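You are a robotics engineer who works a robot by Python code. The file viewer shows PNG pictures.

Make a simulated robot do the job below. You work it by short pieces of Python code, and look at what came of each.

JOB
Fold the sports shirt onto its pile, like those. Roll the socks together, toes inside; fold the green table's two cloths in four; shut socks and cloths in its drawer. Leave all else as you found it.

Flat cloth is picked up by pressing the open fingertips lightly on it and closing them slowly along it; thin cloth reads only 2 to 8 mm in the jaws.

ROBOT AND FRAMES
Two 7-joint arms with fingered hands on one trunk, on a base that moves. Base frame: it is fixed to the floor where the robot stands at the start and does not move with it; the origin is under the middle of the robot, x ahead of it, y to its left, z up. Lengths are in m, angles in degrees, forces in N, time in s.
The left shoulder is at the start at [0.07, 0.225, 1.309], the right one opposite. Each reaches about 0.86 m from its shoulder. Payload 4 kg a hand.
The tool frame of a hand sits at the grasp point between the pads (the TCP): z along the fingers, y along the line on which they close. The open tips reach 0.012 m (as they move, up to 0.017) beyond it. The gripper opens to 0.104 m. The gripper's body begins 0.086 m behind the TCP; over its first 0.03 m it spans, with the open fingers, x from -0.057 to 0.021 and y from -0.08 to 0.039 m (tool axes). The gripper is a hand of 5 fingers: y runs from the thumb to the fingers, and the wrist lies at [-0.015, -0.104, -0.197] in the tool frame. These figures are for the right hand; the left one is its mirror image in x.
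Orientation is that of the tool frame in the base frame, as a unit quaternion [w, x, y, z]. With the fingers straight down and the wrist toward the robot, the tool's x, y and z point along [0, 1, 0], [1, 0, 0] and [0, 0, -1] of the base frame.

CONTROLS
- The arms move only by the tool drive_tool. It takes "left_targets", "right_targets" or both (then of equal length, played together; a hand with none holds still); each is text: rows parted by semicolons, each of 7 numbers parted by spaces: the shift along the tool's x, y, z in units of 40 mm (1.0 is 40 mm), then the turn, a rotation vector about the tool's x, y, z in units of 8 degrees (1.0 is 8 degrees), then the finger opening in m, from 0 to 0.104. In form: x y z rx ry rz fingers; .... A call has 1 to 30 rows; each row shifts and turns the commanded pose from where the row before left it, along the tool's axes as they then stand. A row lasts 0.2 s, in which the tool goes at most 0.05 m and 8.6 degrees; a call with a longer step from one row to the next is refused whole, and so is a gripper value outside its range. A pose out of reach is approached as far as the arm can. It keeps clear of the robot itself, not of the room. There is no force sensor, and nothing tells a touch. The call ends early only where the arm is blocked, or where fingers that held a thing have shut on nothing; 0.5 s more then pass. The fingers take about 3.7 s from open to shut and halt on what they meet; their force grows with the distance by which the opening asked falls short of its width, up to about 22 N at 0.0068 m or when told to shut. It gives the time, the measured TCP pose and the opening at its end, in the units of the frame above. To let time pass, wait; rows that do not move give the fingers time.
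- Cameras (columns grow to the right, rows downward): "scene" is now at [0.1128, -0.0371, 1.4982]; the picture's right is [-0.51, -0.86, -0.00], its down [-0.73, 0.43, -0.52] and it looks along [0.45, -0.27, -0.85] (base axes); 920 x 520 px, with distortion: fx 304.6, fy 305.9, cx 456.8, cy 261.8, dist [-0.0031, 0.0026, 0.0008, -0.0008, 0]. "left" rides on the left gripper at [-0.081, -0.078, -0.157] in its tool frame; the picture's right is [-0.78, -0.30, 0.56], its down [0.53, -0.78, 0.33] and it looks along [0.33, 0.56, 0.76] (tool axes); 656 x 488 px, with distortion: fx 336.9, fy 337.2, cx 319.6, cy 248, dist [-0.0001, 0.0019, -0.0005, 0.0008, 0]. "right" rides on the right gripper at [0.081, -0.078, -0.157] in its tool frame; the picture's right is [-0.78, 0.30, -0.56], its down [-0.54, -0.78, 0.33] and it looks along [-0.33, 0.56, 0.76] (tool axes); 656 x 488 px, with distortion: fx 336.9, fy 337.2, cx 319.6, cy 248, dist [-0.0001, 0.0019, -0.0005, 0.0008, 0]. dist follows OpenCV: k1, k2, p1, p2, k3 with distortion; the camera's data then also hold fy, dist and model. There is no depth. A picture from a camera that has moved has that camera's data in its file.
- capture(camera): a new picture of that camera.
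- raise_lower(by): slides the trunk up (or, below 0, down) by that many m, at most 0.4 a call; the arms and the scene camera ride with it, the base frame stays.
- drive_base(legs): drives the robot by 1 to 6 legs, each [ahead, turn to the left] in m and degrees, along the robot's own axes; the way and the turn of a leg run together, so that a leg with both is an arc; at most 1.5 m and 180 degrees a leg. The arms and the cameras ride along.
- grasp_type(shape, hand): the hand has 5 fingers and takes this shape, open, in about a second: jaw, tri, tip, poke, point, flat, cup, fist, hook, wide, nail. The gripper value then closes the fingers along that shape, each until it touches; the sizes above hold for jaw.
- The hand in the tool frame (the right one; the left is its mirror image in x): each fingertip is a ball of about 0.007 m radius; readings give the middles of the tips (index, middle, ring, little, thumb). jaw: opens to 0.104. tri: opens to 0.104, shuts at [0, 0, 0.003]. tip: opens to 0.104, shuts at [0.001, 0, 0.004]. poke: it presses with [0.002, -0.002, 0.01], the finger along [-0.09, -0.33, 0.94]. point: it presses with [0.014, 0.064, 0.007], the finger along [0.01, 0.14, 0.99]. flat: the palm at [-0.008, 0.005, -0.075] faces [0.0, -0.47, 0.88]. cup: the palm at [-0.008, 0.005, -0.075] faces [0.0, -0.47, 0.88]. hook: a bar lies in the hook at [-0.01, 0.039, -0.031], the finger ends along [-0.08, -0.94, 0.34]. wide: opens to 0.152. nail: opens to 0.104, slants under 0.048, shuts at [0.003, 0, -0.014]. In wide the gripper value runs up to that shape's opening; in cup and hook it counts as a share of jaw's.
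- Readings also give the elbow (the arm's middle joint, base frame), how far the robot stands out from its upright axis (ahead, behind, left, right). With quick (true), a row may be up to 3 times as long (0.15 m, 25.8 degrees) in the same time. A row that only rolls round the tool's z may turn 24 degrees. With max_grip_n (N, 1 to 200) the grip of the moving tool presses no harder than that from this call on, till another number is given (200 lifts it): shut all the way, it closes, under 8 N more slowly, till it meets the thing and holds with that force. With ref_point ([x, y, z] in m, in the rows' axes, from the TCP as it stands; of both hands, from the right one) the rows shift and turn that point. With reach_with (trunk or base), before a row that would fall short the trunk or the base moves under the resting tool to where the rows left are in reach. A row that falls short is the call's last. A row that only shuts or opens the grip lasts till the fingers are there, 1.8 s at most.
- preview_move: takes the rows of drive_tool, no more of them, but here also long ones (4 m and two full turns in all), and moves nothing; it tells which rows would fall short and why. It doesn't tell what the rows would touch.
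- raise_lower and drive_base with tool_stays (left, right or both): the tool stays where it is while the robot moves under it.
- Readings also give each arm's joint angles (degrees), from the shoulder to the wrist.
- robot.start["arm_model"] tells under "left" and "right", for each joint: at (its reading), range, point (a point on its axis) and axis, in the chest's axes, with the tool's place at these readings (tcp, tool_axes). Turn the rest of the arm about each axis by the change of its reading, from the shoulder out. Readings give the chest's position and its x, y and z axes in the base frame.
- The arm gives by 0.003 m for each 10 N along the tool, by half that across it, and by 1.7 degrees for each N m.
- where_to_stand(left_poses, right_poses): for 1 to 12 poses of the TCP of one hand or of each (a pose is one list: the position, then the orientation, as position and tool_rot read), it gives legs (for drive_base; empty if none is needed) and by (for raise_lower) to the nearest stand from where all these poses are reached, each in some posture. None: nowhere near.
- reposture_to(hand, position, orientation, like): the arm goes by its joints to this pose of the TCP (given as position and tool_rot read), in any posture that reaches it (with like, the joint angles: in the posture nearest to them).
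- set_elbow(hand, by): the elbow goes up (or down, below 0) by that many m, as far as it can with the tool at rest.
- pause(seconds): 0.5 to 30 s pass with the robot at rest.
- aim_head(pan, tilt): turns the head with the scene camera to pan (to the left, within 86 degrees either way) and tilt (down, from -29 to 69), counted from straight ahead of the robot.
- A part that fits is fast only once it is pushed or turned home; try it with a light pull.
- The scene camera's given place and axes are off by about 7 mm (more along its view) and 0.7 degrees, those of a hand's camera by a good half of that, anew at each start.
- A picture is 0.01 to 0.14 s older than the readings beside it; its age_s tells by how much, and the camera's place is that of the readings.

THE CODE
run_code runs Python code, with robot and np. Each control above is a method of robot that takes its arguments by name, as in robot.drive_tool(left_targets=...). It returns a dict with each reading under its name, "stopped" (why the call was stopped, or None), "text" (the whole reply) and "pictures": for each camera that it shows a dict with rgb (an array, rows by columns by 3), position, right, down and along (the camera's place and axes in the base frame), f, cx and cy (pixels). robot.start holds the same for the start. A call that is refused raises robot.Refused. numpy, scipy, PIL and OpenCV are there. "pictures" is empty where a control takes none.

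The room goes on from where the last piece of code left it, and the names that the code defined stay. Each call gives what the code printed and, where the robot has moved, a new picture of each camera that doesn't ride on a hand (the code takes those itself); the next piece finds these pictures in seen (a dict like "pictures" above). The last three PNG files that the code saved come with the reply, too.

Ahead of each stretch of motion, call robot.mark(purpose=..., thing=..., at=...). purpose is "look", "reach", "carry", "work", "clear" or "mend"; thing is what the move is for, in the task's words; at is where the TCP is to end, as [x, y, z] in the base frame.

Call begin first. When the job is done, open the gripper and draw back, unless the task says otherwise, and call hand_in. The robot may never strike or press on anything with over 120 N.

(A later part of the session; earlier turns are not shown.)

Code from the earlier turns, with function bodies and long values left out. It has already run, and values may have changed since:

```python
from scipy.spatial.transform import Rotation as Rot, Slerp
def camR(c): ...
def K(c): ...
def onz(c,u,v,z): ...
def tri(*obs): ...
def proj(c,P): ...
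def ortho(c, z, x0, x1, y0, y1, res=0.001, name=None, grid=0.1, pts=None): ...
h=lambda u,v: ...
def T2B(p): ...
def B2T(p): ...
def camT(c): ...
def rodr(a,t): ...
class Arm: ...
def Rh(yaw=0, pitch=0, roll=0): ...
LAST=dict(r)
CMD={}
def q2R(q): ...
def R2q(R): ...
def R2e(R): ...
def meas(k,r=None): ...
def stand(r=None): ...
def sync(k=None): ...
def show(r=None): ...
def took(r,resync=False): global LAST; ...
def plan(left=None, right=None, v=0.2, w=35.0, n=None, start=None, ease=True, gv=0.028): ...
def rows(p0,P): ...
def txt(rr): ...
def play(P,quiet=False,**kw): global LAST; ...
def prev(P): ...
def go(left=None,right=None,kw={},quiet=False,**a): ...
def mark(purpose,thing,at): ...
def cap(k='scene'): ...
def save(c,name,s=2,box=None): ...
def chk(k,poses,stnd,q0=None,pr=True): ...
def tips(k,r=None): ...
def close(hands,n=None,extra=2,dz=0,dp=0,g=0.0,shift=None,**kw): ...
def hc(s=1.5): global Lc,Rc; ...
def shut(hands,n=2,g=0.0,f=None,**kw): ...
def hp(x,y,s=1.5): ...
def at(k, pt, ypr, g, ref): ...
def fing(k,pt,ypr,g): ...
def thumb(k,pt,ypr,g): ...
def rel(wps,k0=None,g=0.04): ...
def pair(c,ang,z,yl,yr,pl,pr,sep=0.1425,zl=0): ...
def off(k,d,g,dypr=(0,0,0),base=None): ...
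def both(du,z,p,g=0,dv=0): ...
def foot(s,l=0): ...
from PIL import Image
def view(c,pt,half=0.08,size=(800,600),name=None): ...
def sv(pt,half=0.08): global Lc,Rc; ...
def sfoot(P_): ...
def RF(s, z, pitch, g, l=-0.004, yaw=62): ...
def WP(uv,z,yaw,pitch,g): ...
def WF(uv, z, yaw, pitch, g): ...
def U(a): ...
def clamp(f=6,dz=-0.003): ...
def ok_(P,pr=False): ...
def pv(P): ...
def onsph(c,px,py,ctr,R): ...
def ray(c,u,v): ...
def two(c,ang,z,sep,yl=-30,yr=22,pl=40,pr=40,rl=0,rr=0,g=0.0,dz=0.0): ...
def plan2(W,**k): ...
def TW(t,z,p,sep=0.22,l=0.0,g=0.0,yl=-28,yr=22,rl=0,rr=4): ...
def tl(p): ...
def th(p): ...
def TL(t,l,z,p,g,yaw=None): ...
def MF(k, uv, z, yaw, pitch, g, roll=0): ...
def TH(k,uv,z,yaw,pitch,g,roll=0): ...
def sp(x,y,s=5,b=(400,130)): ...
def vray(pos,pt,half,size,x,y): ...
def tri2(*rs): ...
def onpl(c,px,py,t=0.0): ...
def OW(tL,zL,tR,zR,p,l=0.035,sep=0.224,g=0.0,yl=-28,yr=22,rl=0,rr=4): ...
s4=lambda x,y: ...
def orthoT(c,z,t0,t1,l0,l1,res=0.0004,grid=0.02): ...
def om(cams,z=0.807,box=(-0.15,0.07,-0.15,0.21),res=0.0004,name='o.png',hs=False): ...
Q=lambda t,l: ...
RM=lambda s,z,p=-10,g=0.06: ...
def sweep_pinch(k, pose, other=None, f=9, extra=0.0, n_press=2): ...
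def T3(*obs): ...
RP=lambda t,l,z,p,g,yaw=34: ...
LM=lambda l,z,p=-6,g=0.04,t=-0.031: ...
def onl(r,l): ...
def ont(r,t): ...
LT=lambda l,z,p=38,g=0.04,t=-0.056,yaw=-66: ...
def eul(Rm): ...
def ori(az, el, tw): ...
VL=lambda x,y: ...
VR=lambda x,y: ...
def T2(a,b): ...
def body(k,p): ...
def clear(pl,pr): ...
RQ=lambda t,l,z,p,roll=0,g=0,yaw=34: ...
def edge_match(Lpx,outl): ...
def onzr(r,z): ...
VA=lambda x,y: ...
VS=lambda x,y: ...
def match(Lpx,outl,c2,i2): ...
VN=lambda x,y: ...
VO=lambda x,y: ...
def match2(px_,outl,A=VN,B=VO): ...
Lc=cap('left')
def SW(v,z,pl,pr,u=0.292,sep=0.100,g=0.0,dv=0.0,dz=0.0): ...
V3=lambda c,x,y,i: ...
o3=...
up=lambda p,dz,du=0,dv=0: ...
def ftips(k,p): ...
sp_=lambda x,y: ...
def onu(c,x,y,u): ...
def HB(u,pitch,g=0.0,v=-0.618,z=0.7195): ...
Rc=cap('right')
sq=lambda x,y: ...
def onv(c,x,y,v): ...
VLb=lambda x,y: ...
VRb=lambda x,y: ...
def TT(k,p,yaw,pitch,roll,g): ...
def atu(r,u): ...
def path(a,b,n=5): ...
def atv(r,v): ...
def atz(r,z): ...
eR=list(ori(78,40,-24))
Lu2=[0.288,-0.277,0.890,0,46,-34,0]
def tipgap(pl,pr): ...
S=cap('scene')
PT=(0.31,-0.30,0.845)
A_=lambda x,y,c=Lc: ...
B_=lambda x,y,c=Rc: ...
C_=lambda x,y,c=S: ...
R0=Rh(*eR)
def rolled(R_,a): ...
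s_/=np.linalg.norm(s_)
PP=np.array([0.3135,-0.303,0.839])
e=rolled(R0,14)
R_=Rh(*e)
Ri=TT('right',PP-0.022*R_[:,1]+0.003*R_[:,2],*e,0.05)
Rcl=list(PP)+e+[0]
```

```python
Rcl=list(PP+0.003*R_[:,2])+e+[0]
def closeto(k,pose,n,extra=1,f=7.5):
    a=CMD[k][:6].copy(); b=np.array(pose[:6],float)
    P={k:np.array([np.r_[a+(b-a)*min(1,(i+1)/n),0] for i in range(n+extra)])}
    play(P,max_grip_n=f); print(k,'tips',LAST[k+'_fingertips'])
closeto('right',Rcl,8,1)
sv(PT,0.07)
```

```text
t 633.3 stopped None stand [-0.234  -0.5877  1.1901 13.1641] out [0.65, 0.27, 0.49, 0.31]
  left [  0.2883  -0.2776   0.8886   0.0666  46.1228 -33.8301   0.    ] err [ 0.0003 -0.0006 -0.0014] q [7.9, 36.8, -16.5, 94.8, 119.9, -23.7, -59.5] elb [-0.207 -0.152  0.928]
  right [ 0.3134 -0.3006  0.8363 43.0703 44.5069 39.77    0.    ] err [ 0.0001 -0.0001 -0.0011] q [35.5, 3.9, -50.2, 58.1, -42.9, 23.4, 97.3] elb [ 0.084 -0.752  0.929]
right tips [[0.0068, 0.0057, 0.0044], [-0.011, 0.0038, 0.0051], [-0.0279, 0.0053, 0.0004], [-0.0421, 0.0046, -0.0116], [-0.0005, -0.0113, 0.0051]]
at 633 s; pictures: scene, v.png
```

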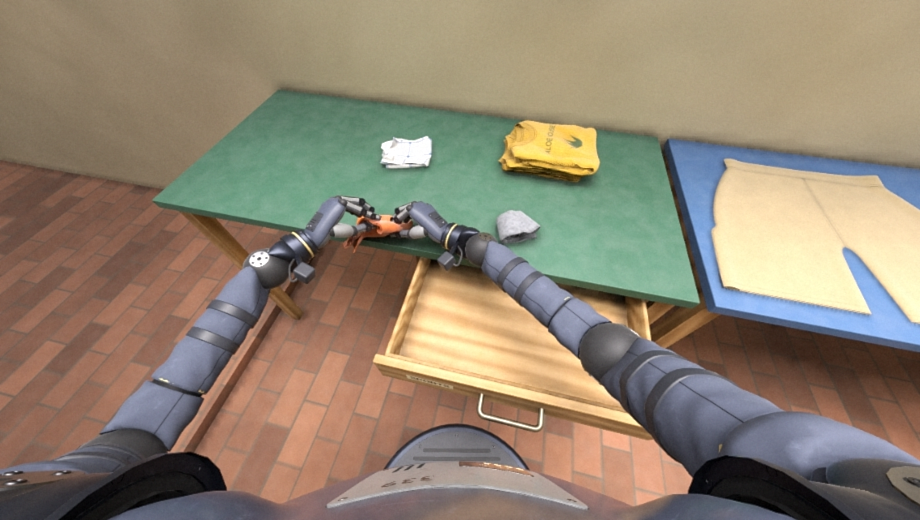

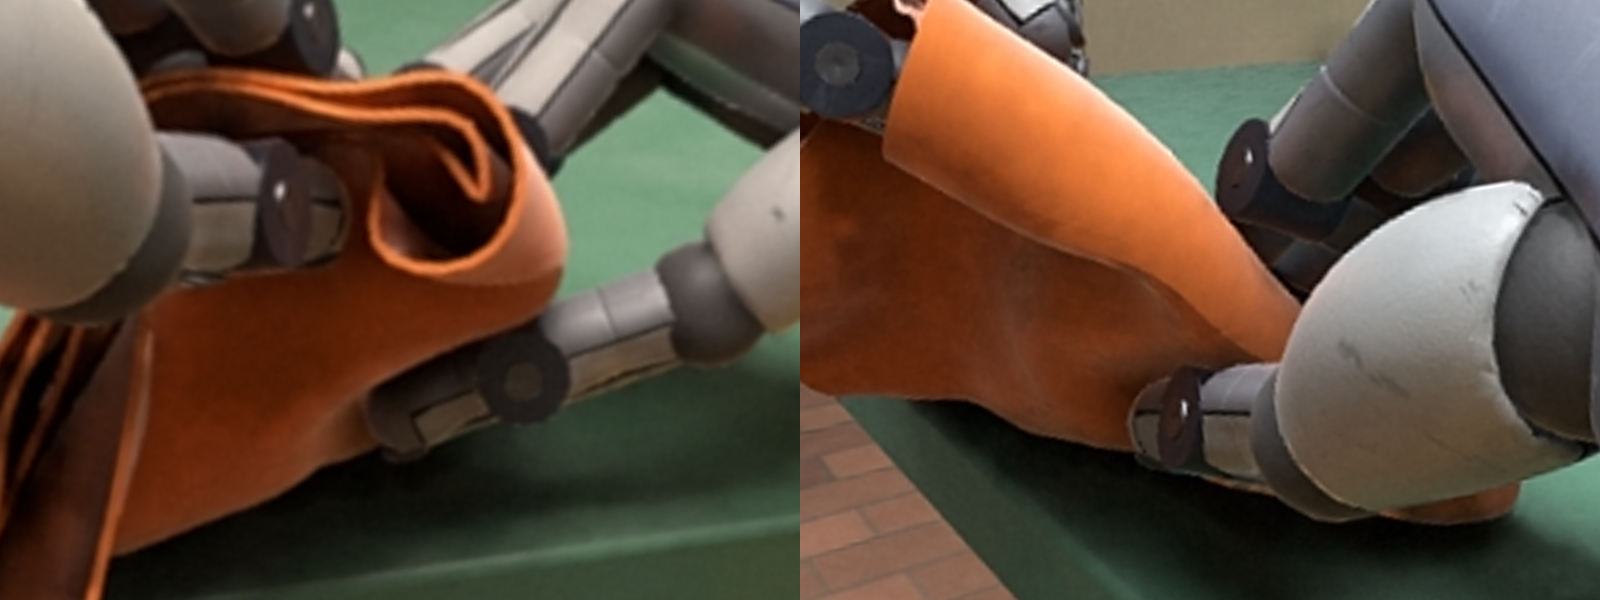

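```python
Wl=[[0.280,-0.279,0.889,0,53,-34,0],[0.270,-0.280,0.886,0,60,-34,0]]
Wr=[[0.320,-0.298,0.858,62,46,20,0],[0.326,-0.296,0.880,82,44,-2,0]]
for a,b in zip(Wl,Wr): print(clear(a,b)[0],tipgap(a,b),np.linalg.norm(np.array(a[:3])-b[:3]).round(3))
Wl2=[[0.266,-0.280,0.884,0,60,-34,0.028],[0.215,-0.255,0.868,0,62,-32,0.04]]
Wr2=[[0.330,-0.297,0.888,83,42,-3,0],[0.338,-0.305,0.912,86,34,-6,0]]
for a,b in zip(Wl2,Wr2): print(clear(a,b)[0],tipgap(a,b))
print(pv(plan(left=Wl+Wl2,right=Wr+Wr2,v=0.08)))
chk('right',np.round(Wr+Wr2+[[0.30,-0.36,0.95,88,20,-7,0],[0.205,-0.52,0.92,90,12,-7,0],[0.205,-0.585,0.815,90,12,-7,0],[0.205,-0.735,0.702,90,28,-7,0]],3),stand());
```

```text
[(np.float64(0.028), 'idx', 'pip'), (np.float64(0.029), 'th', 'idx')] 0.04 0.054
[(np.float64(0.033), 'idx', 'idx'), (np.float64(0.038), 'th', 'idx')] 0.042 0.059
[(np.float64(0.034), 'idx', 'idx'), (np.float64(0.04), 'idx', 'pip')] 0.044
[(np.float64(0.096), 'idx', 'idx'), (np.float64(0.105), 'idx', 'th')] 0.111
True
right [ 0.32  -0.298  0.858 62.    46.    20.   ] err 0.000 0.0 d 0.570 [ 45.   9. -64.  62. -39.  19.  94.] elb [ 0.13 -0.77  0.96]
right [ 0.326 -0.296  0.88  82.    44.    -2.   ] err 0.000 0.0 d 0.560 [ 54.  12. -74.  65. -40.  16.  91.] elb [ 0.16 -0.78  1.  ]
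right [ 0.33  -0.297  0.888 83.    42.    -3.   ] err 0.000 0.0 d 0.558 [ 59.  13. -80.  66. -35.  14.  92.] elb [ 0.17 -0.78  1.03]
right [ 0.338 -0.305  0.912 86.    34.    -6.   ] err 0.000 0.0 d 0.549 [ 75.  14. -98.  69. -29.  10. 101.] elb [ 0.2  -0.78  1.11]
right [ 0.3  -0.36  0.95 88.   20.   -7.  ] err 0.000 0.0 d 0.488 [ 104.   14. -126.   88.   -8.    3.  105.] elb [ 0.21 -0.78  1.26]
right [ 0.205 -0.52   0.92  90.    12.    -7.   ] err 0.000 0.0 d 0.350 [ 114.   34. -139.  121.   11.   -7.   75.] elb [ 0.18 -0.9   1.29]
right [ 0.205 -0.585  0.815 90.    12.    -7.   ] err 0.000 0.0 d 0.377 [  92.   48. -134.  115.   12.   -4.   52.] elb [ 0.17 -0.97  1.18]
right [ 0.205 -0.735  0.702 90.    28.    -7.   ] err 0.000 0.0 d 0.495 [ 34.  65. -86.  86.  -4.  38.  37.] elb [ 0.04 -1.05  1.06]
at 634 s; pictures: scene
```

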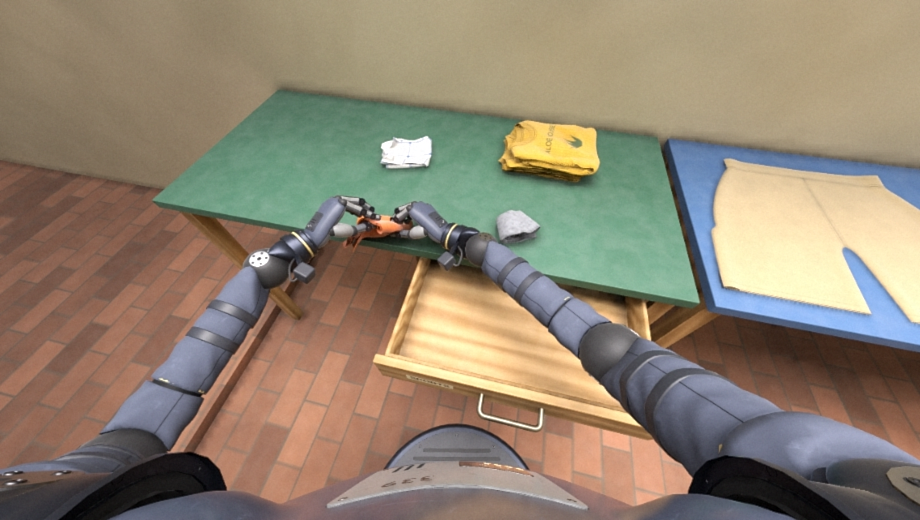

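```python
mark('carry','orange cloth',(0.205,-0.735,0.702))
go(left=Wl,right=Wr,v=0.06,w=35,quiet=True)
go(left=Wl2,right=Wr2,v=0.07)
hc(); S=cap('scene')
PT=(0.325,-0.27,0.865)
Image.fromarray(np.hstack([view(Lc,PT,0.09,(700,700)),view(Rc,PT,0.10,(700,700)),view(S,PT,0.12,(600,700))])).save('v.png')
print(LAST['right_fingertips'])
```

```text
t 639.1 stopped None stand [-0.234  -0.5877  1.1893 13.1641] out [0.67, 0.27, 0.44, 0.35]
  left [  0.2151  -0.2551   0.8667   0.1845  61.6733 -32.2118   0.0402] err [ 0.0001 -0.0001 -0.0013] q [-7.9, 21.4, 6.1, 93.2, 132.0, -45.4, -91.2] elb [-0.267 -0.239  0.883]
  right [ 0.3372 -0.3056  0.9103 85.8091 33.9458 -5.8997  0.    ] err [-0.0008 -0.0006 -0.0017] q [69.9, 14.2, -89.1, 69.8, -58.2, 13.3, 123.2] elb [ 0.196 -0.782  1.078]
[[0.0077, 0.0052, 0.0052], [-0.0113, 0.005, 0.0059], [-0.0285, 0.0001, 0.0], [-0.0423, 0.0026, -0.0122], [0.0003, -0.0099, 0.004]]
at 640 s; pictures: scene, h.png, v.png
```

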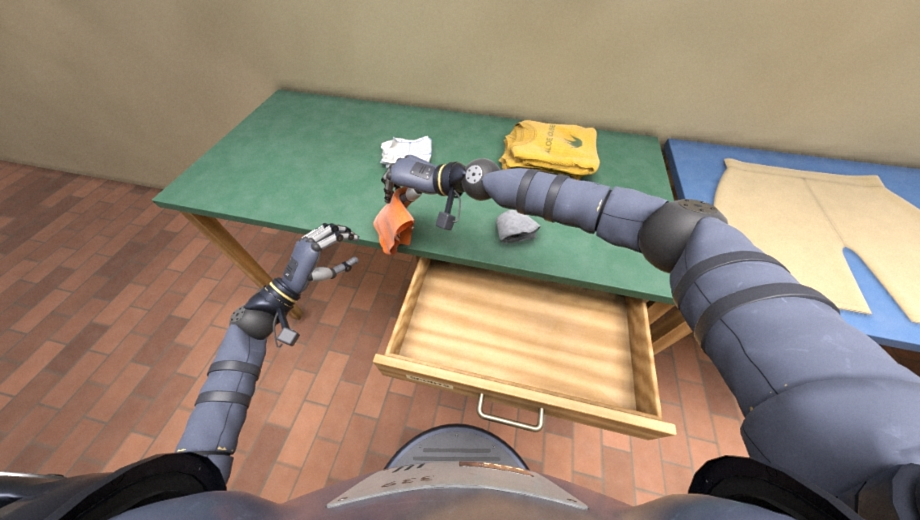

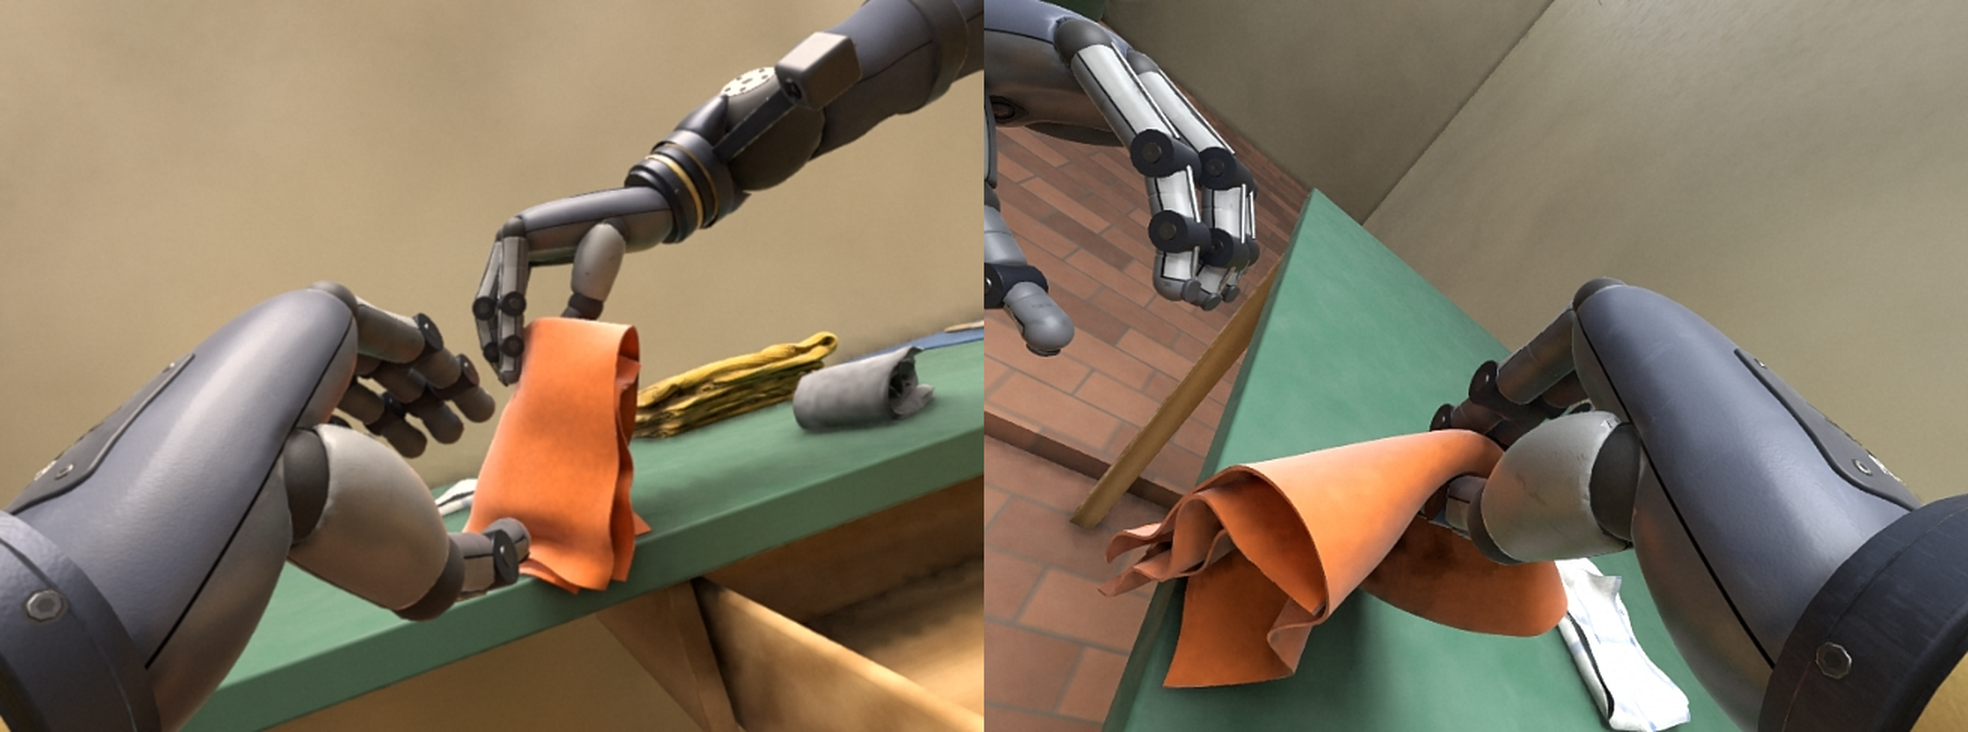

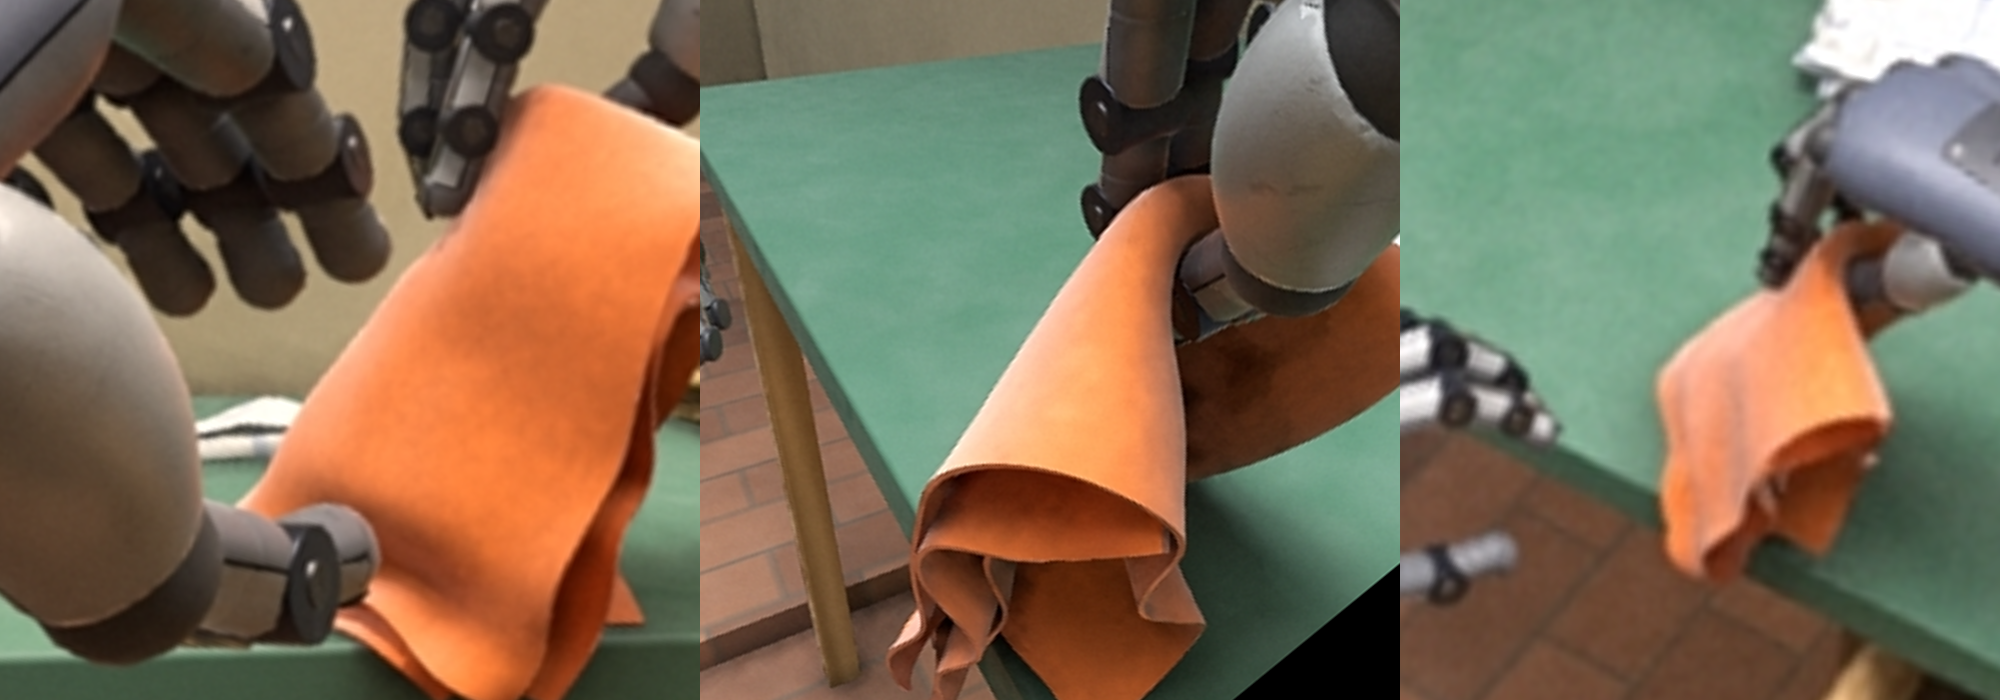

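```python
Wr=[[0.330,-0.315,0.948,84,22,-6,0],[0.255,-0.42,0.955,82,14,-4,0],[0.200,-0.58,0.925,84,8,-3,0],[0.195,-0.74,0.86,86,3,-3,0],[0.195,-0.78,0.825,86,0,-3,0]]
Wd=[[0.195,-0.755,0.785,86,-8,-3,0],[0.195,-0.72,0.755,86,-16,-3,0],[0.195,-0.68,0.722,86,-22,-3,0],[0.195,-0.635,0.703,86,-26,-3,0]]
Wl=[[0.19,-0.24,0.872,-5,55,-28,0.045],[0.15,-0.24,0.88,-18,42,-18,0.05],[0.15,-0.31,0.88,-36,28,-8,0.055],[0.165,-0.41,0.86,-55,18,0,0.06],[0.17,-0.45,0.845,-62,15,0,0.06]]
P=plan(left=Wl,right=Wr,v=0.15,w=30); print(len(P['left']),pv(P),min(clear(a,b)[0][0][0] for a,b in zip(P['left'],P['right'])))
P2=plan(left=Wl+[Wl[-1]]*4,right=Wr+Wd,v=0.2,w=40); print(len(P2['left']),pv(P2),clear(Wl[-1],Wd[-1]))
```

```text
22 True 0.102
22 True ([(np.float64(0.085), 'idx', 'palm'), (np.float64(0.099), 'pip', 'ring')], (np.float64(0.824), 'th'))
at 642 s; pictures: scene
```

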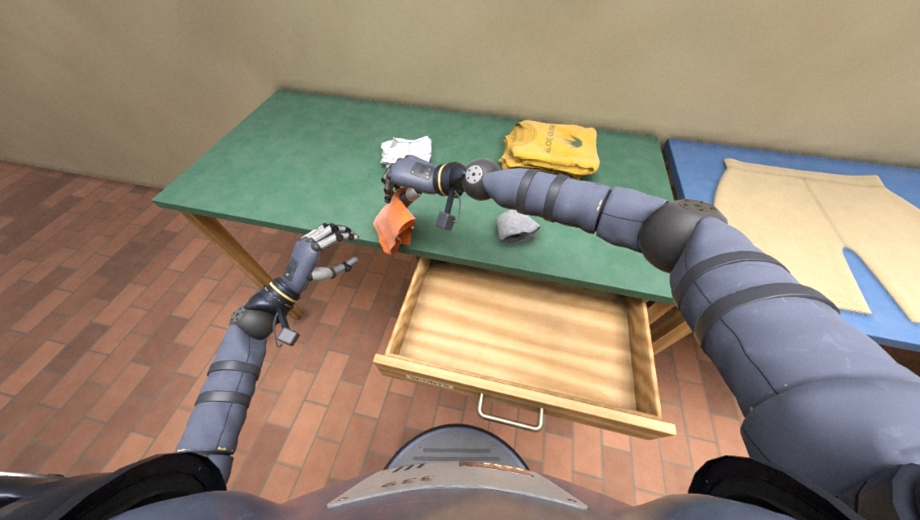

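```python
mark('carry','orange cloth',Wd[-1])
play(P)
hc(); S=cap('scene')
PT=(0.195,-0.78,0.76)
Image.fromarray(np.hstack([view(Lc,PT,0.12,(700,700)),view(Rc,PT,0.10,(700,700)),view(S,PT,0.14,(600,700))])).save('v.png')
print(LAST['right_fingertips'],Lc['position'],Rc['position'])
```

```text
t 647.3 stopped None stand [-0.234  -0.5879  1.1896 13.1641] out [0.49, 0.27, 0.51, 0.62]
  left [  0.1698  -0.4505   0.8442 -61.7588  14.9147  -0.1814   0.0575] err [-0.0002 -0.0005 -0.0008] q [27.6, 40.5, -47.6, 114.9, 70.1, -53.0, -27.9] elb [-0.135 -0.125  0.965]
  right [ 0.1945 -0.7803  0.8244 85.9838 -0.3122 -3.0771  0.    ] err [-0.0005 -0.0003 -0.0006] q [91.1, 81.6, -124.8, 118.7, 104.2, -31.0, -55.3] elb [ 0.022 -1.092  1.179]
[[0.0077, 0.0052, 0.0052], [-0.0113, 0.005, 0.0059], [-0.0285, 0.0001, 0.0], [-0.0423, 0.0026, -0.0122], [0.0003, -0.0099, 0.004]] [ 0.0446 -0.3868  0.9757] [ 0.0998 -0.8515  0.9771]
at 648 s; pictures: scene, h.png, v.png
```

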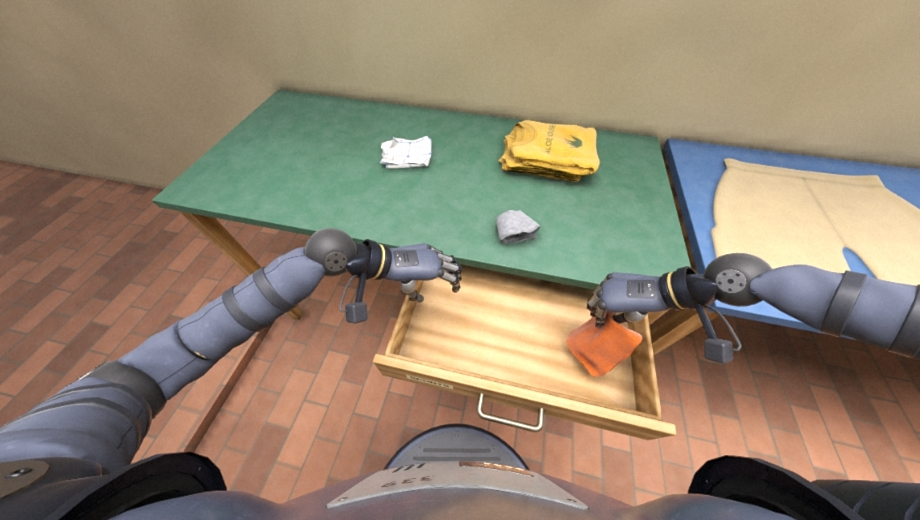

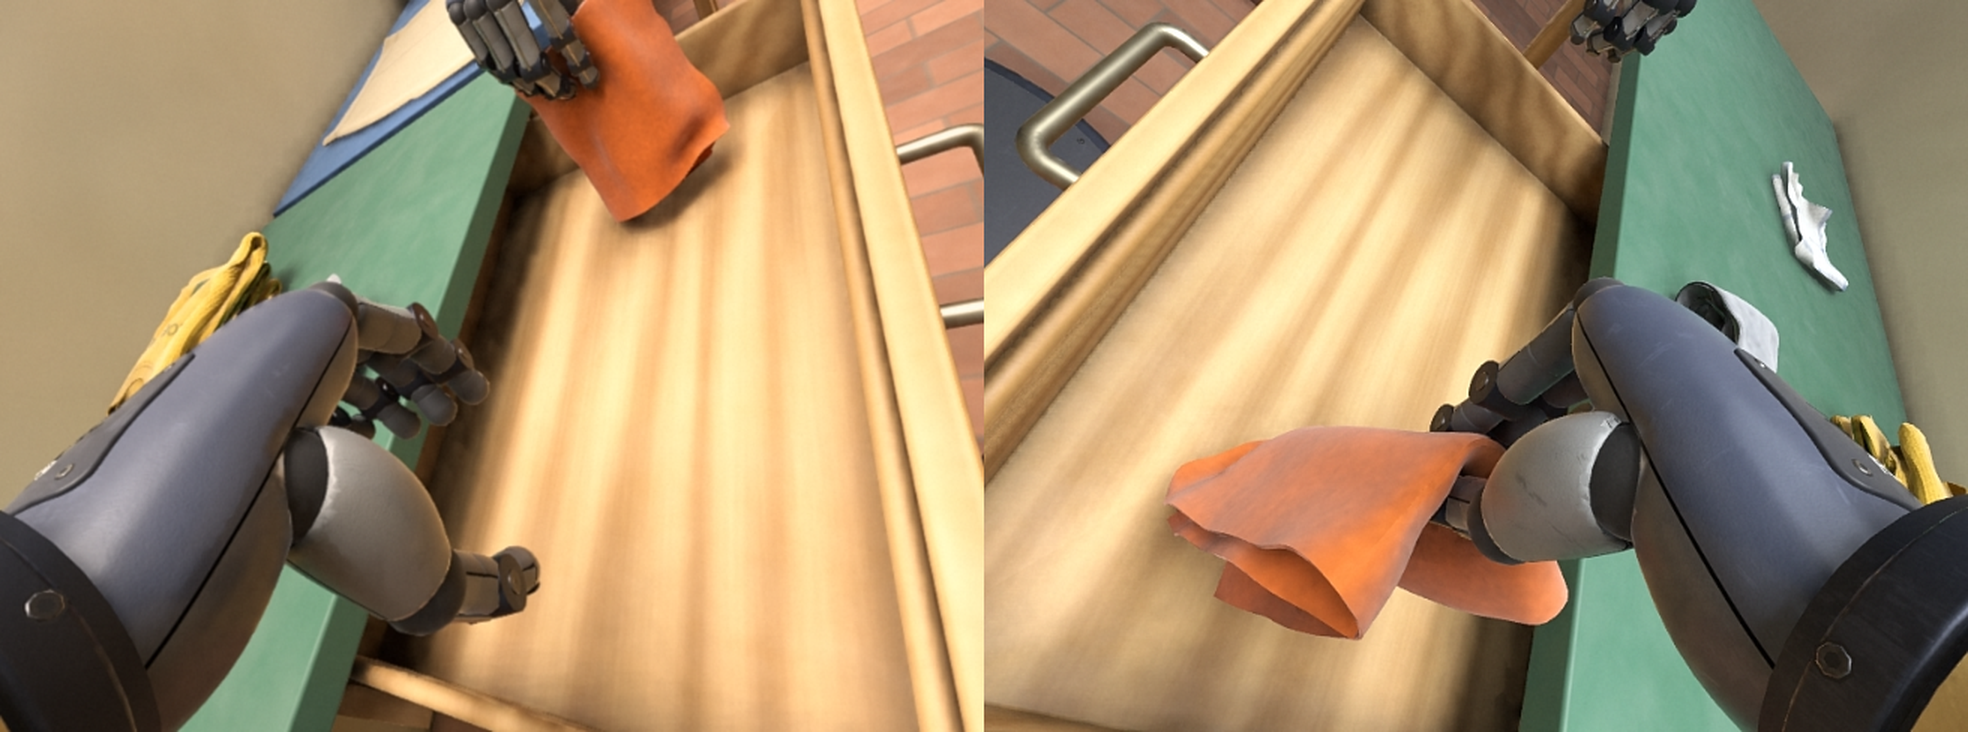

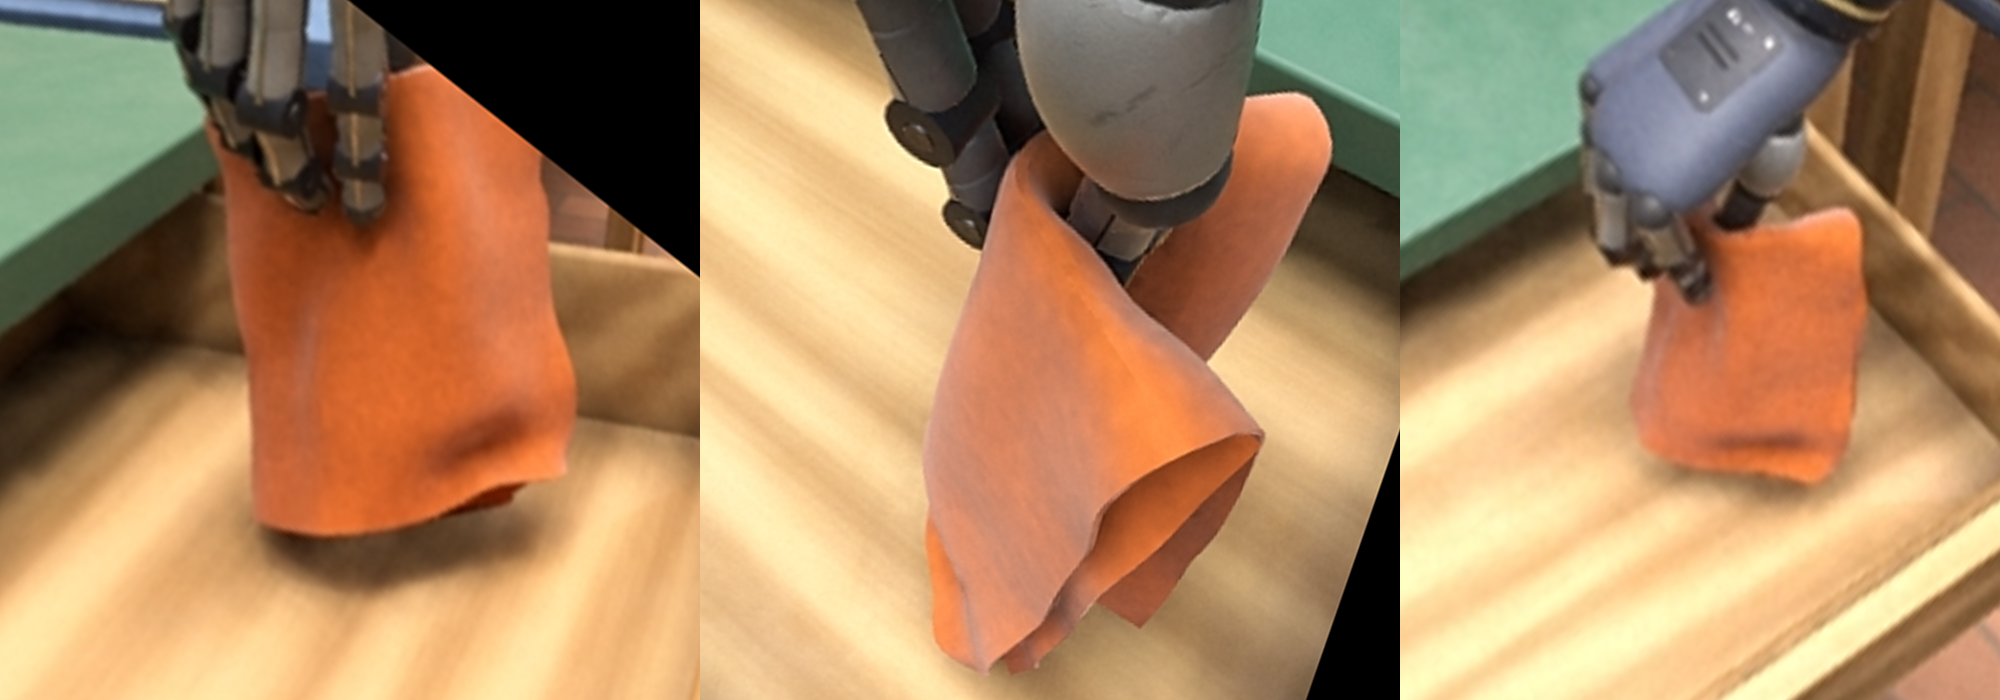

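```python
print('left wall top inner',[onz(*hp(x,y),0.752).round(4) for x,y in ((380,660),(520,712))],'floor junction from above',[onz(*hp(x,y),0.675).round(4) for x,y in ((400,655),)])
for v_ in (-0.372,-0.376):
    print(v_,'floor',[onv(*hp(x,y),v_) for x,y in ((1400,48),(1500,137),(1590,216))],'top',[onv(*hp(x,y),v_) for x,y in ((1480,20),(1590,140))])
print('front junction',[(onz(*hp(x,y),z_).round(4)) for z_ in (0.67,0.68) for x,y in ((850,320),(1180,237))])
print('right junction',[(onz(*hp(x,y),z_).round(4)) for z_ in (0.67,0.68) for x,y in ((770,80),(1060,712))])
A_=lambda x,y,c=Lc:vray(c['position'],PT,0.12,(700,700),x,y)
B_=lambda x,y,c=Rc:vray(c['position'],PT,0.10,(700,700),x-700,y)
C_=lambda x,y,c=S:vray(c['position'],PT,0.14,(600,700),x-1400,y)
print('L4 corner',tri2(A_(567,472),B_(985,672)),'near spine end',tri2(B_(1262,435),C_(1848,208)))
Image.fromarray(np.hstack([view(Lc,(0.16,-0.375,0.73),0.08,(700,600)),view(Rc,(0.16,-0.375,0.71),0.13,(900,600))])).save('v.png')
```

```text
left wall top inner [array([ 0.2984, -0.3769,  0.752 ]), array([ 0.1981, -0.3748,  0.752 ])] floor junction from above [array([ 0.3656, -0.3806,  0.675 ])]
-0.372 floor [array([ 0.0988, -0.372 ,  0.6802]), array([ 0.2228, -0.372 ,  0.6838]), array([ 0.3573, -0.372 ,  0.6885])] top [array([ 0.1397, -0.372 ,  0.7512]), array([ 0.2873, -0.372 ,  0.7477])]
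-0.376 floor [array([ 0.0988, -0.376 ,  0.6827]), array([ 0.2218, -0.376 ,  0.6862]), array([ 0.3551, -0.376 ,  0.691 ])] top [array([ 0.1394, -0.376 ,  0.753 ]), array([ 0.2857, -0.376 ,  0.7496])]
front junction [array([ 0.0663, -0.6201,  0.67  ]), array([ 0.0537, -0.666 ,  0.67  ]), array([ 0.0656, -0.6125,  0.68  ]), array([ 0.0552, -0.672 ,  0.68  ])]
right junction [array([ 0.0997, -0.916 ,  0.67  ]), array([ 0.1287, -0.8991,  0.67  ]), array([ 0.0979, -0.8987,  0.68  ]), array([ 0.1278, -0.8975,  0.68  ])]
L4 corner (array([ 0.1215, -0.8122,  0.708 ]), [0.0015, 0.0015]) near spine end (array([ 0.173 , -0.8451,  0.8388]), [0.0035, 0.0035])
at 648 s; pictures: v.png
```

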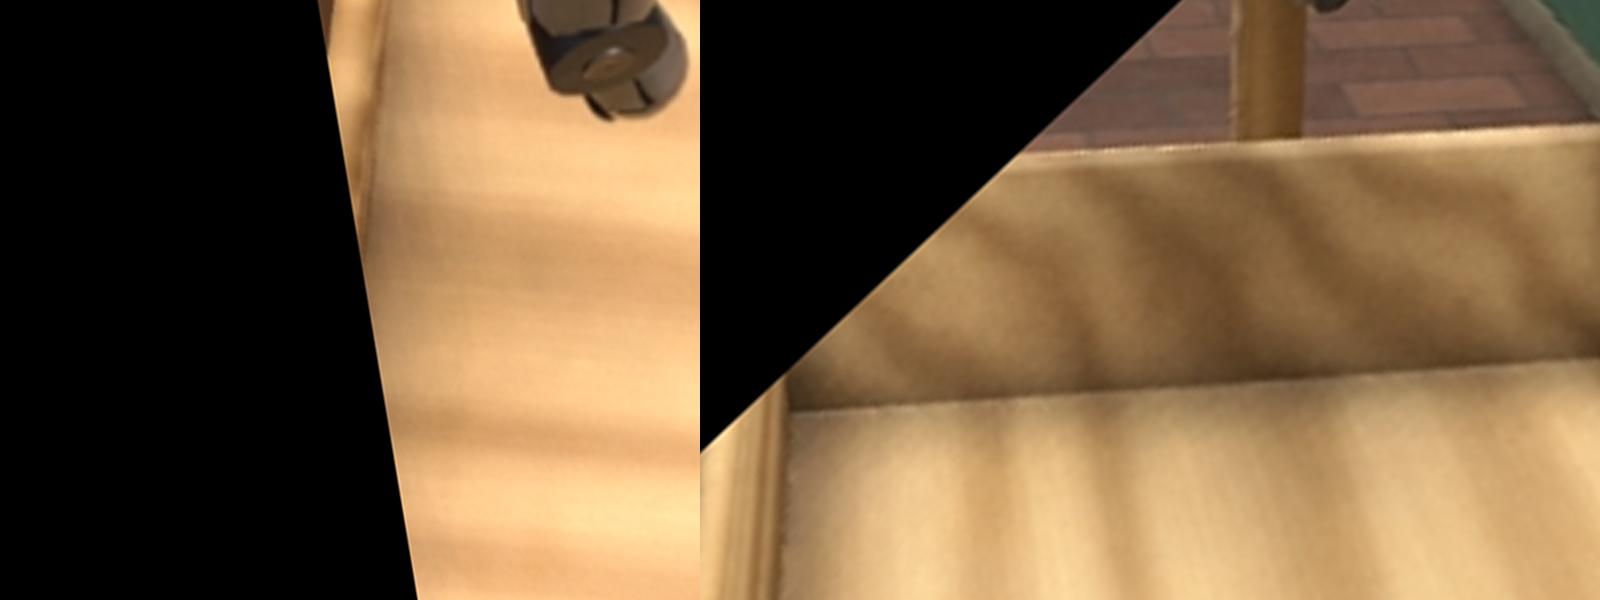

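```python
Wd=[[0.195,-0.775,0.806,86,-4,-3,0],[0.195,-0.742,0.790,86,-13,-3,0],[0.195,-0.708,0.764,86,-22,-3,0],[0.195,-0.675,0.738,86,-28,-3,0],[0.195,-0.64,0.712,86,-30,-3,0]]
print(pv(plan(right=Wd,v=0.08)),clear(CMD['left'],Wd[-1])[0])
go(right=Wd[:4],v=0.07)
hc(); S=cap('scene')
PT=(0.195,-0.72,0.715)
Image.fromarray(np.hstack([view(Lc,PT,0.12,(700,700)),view(Rc,PT,0.12,(700,700)),view(S,PT,0.14,(600,700))])).save('v.png')
```

```text
True [(np.float64(0.081), 'idx', 'palm'), (np.float64(0.091), 'pip', 'ring')]
t 650.8 stopped None stand [-0.234  -0.5879  1.1896 13.1641] out [0.49, 0.27, 0.51, 0.51]
  left [  0.17    -0.4505   0.844  -61.7588  14.9147  -0.1814   0.0575] err [ 0.     -0.0005 -0.001 ] q [27.6, 40.4, -47.6, 114.8, 70.1, -52.9, -27.9] elb [-0.135 -0.125  0.965]
  right [  0.1944  -0.6751   0.738   85.6401 -28.1398  -3.3498   0.    ] err [-0.0006 -0.0001 -0.    ] q [80.2, 41.1, -121.7, 109.1, 63.2, -48.8, 5.2] elb [ 0.179 -0.931  1.135]
at 651 s; pictures: scene, h.png, v.png
```

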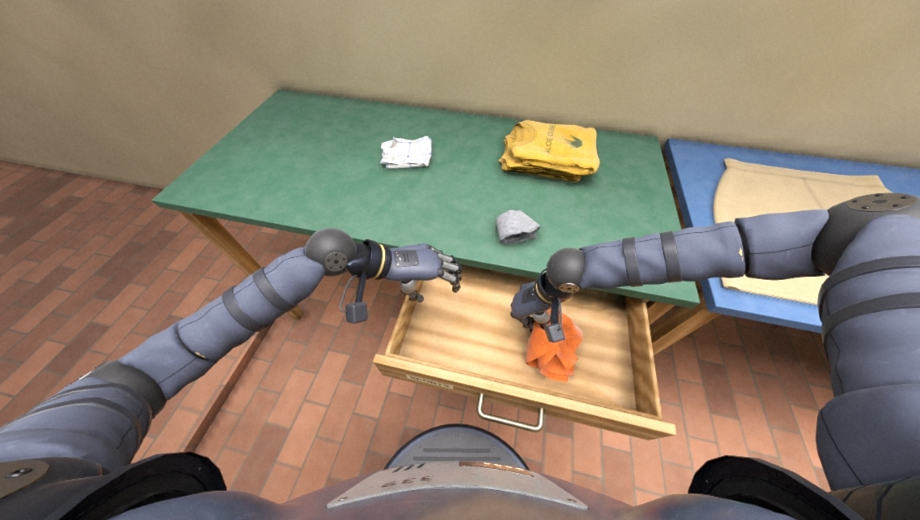

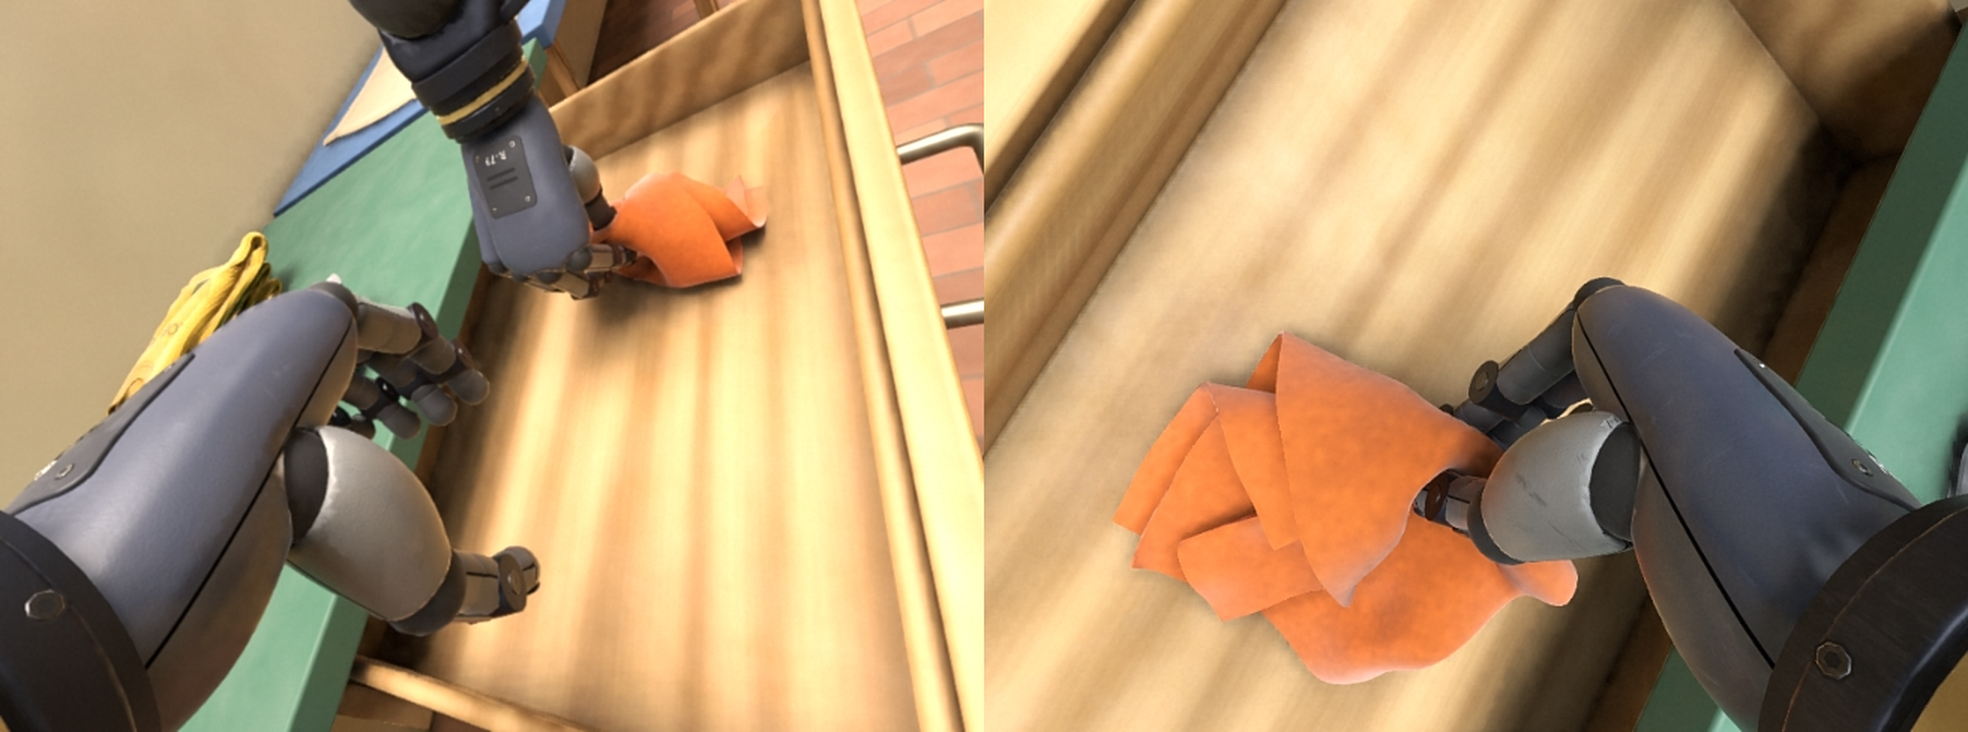

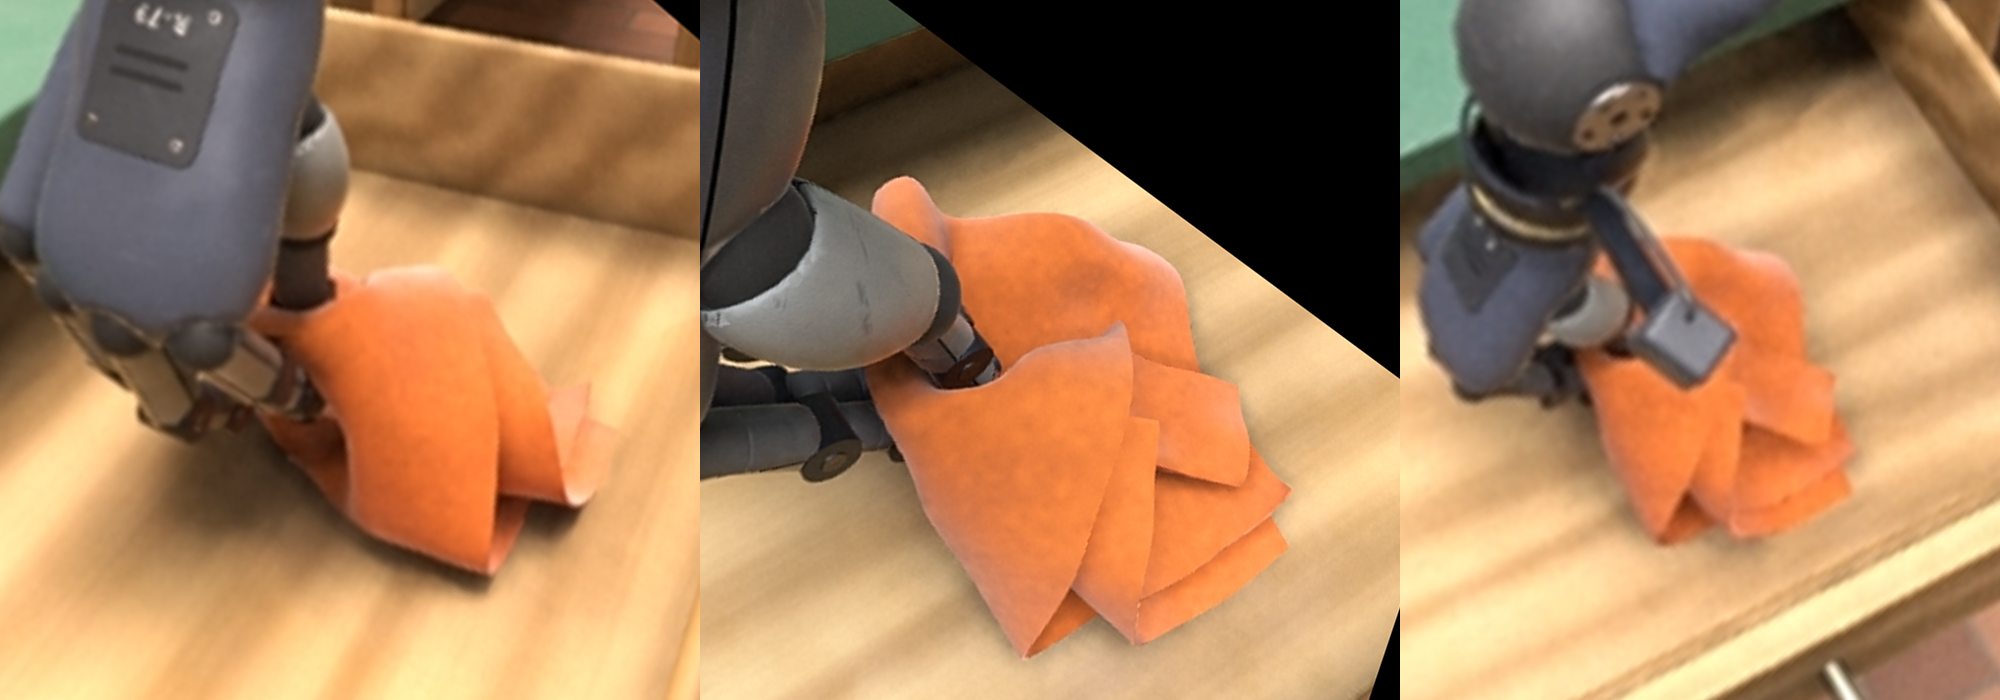

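```python
o3(0.692,(0.06,0.30,-0.86,-0.62),cams=(Lc,Rc,S))
A_=lambda x,y,c=Lc:vray(c['position'],PT,0.12,(700,700),x,y)
B_=lambda x,y,c=Rc:vray(c['position'],PT,0.12,(700,700),x-700,y)
C_=lambda x,y,c=S:vray(c['position'],PT,0.14,(600,700),x-1400,y)
print('fold tip L4',tri2(A_(491,572),B_(1027,657)),'fold tip L3',tri2(A_(578,503),B_(1137,641)),'L4 corner',tri2(A_(618,430),B_(1286,548)),'L3 corner',tri2(A_(590,382),B_(1290,487)))
print('spine corner',[tri2(A_(x,y),B_(1122,322)) for x,y in ((440,268),(465,290),(380,270))])
print(Rc['position'])
```

```text
fold tip L4 (array([ 0.1206, -0.6652,  0.6889]), [0.0024, 0.0024]) fold tip L3 (array([ 0.1051, -0.696 ,  0.6979]), [0.0006, 0.0006]) L4 corner (array([ 0.1047, -0.7585,  0.6814]), [0.0026, 0.0026]) L3 corner (array([ 0.1195, -0.7699,  0.6903]), [0.0022, 0.0022])
spine corner [(array([ 0.1721, -0.7329,  0.7489]), [0.004, 0.004]), (array([ 0.1683, -0.734 ,  0.7441]), [0.0094, 0.0094]), (array([ 0.1873, -0.7385,  0.7363]), [0.0048, 0.0048])]
[ 0.1049 -0.6661  0.9085]
at 651 s; pictures: o.png
```

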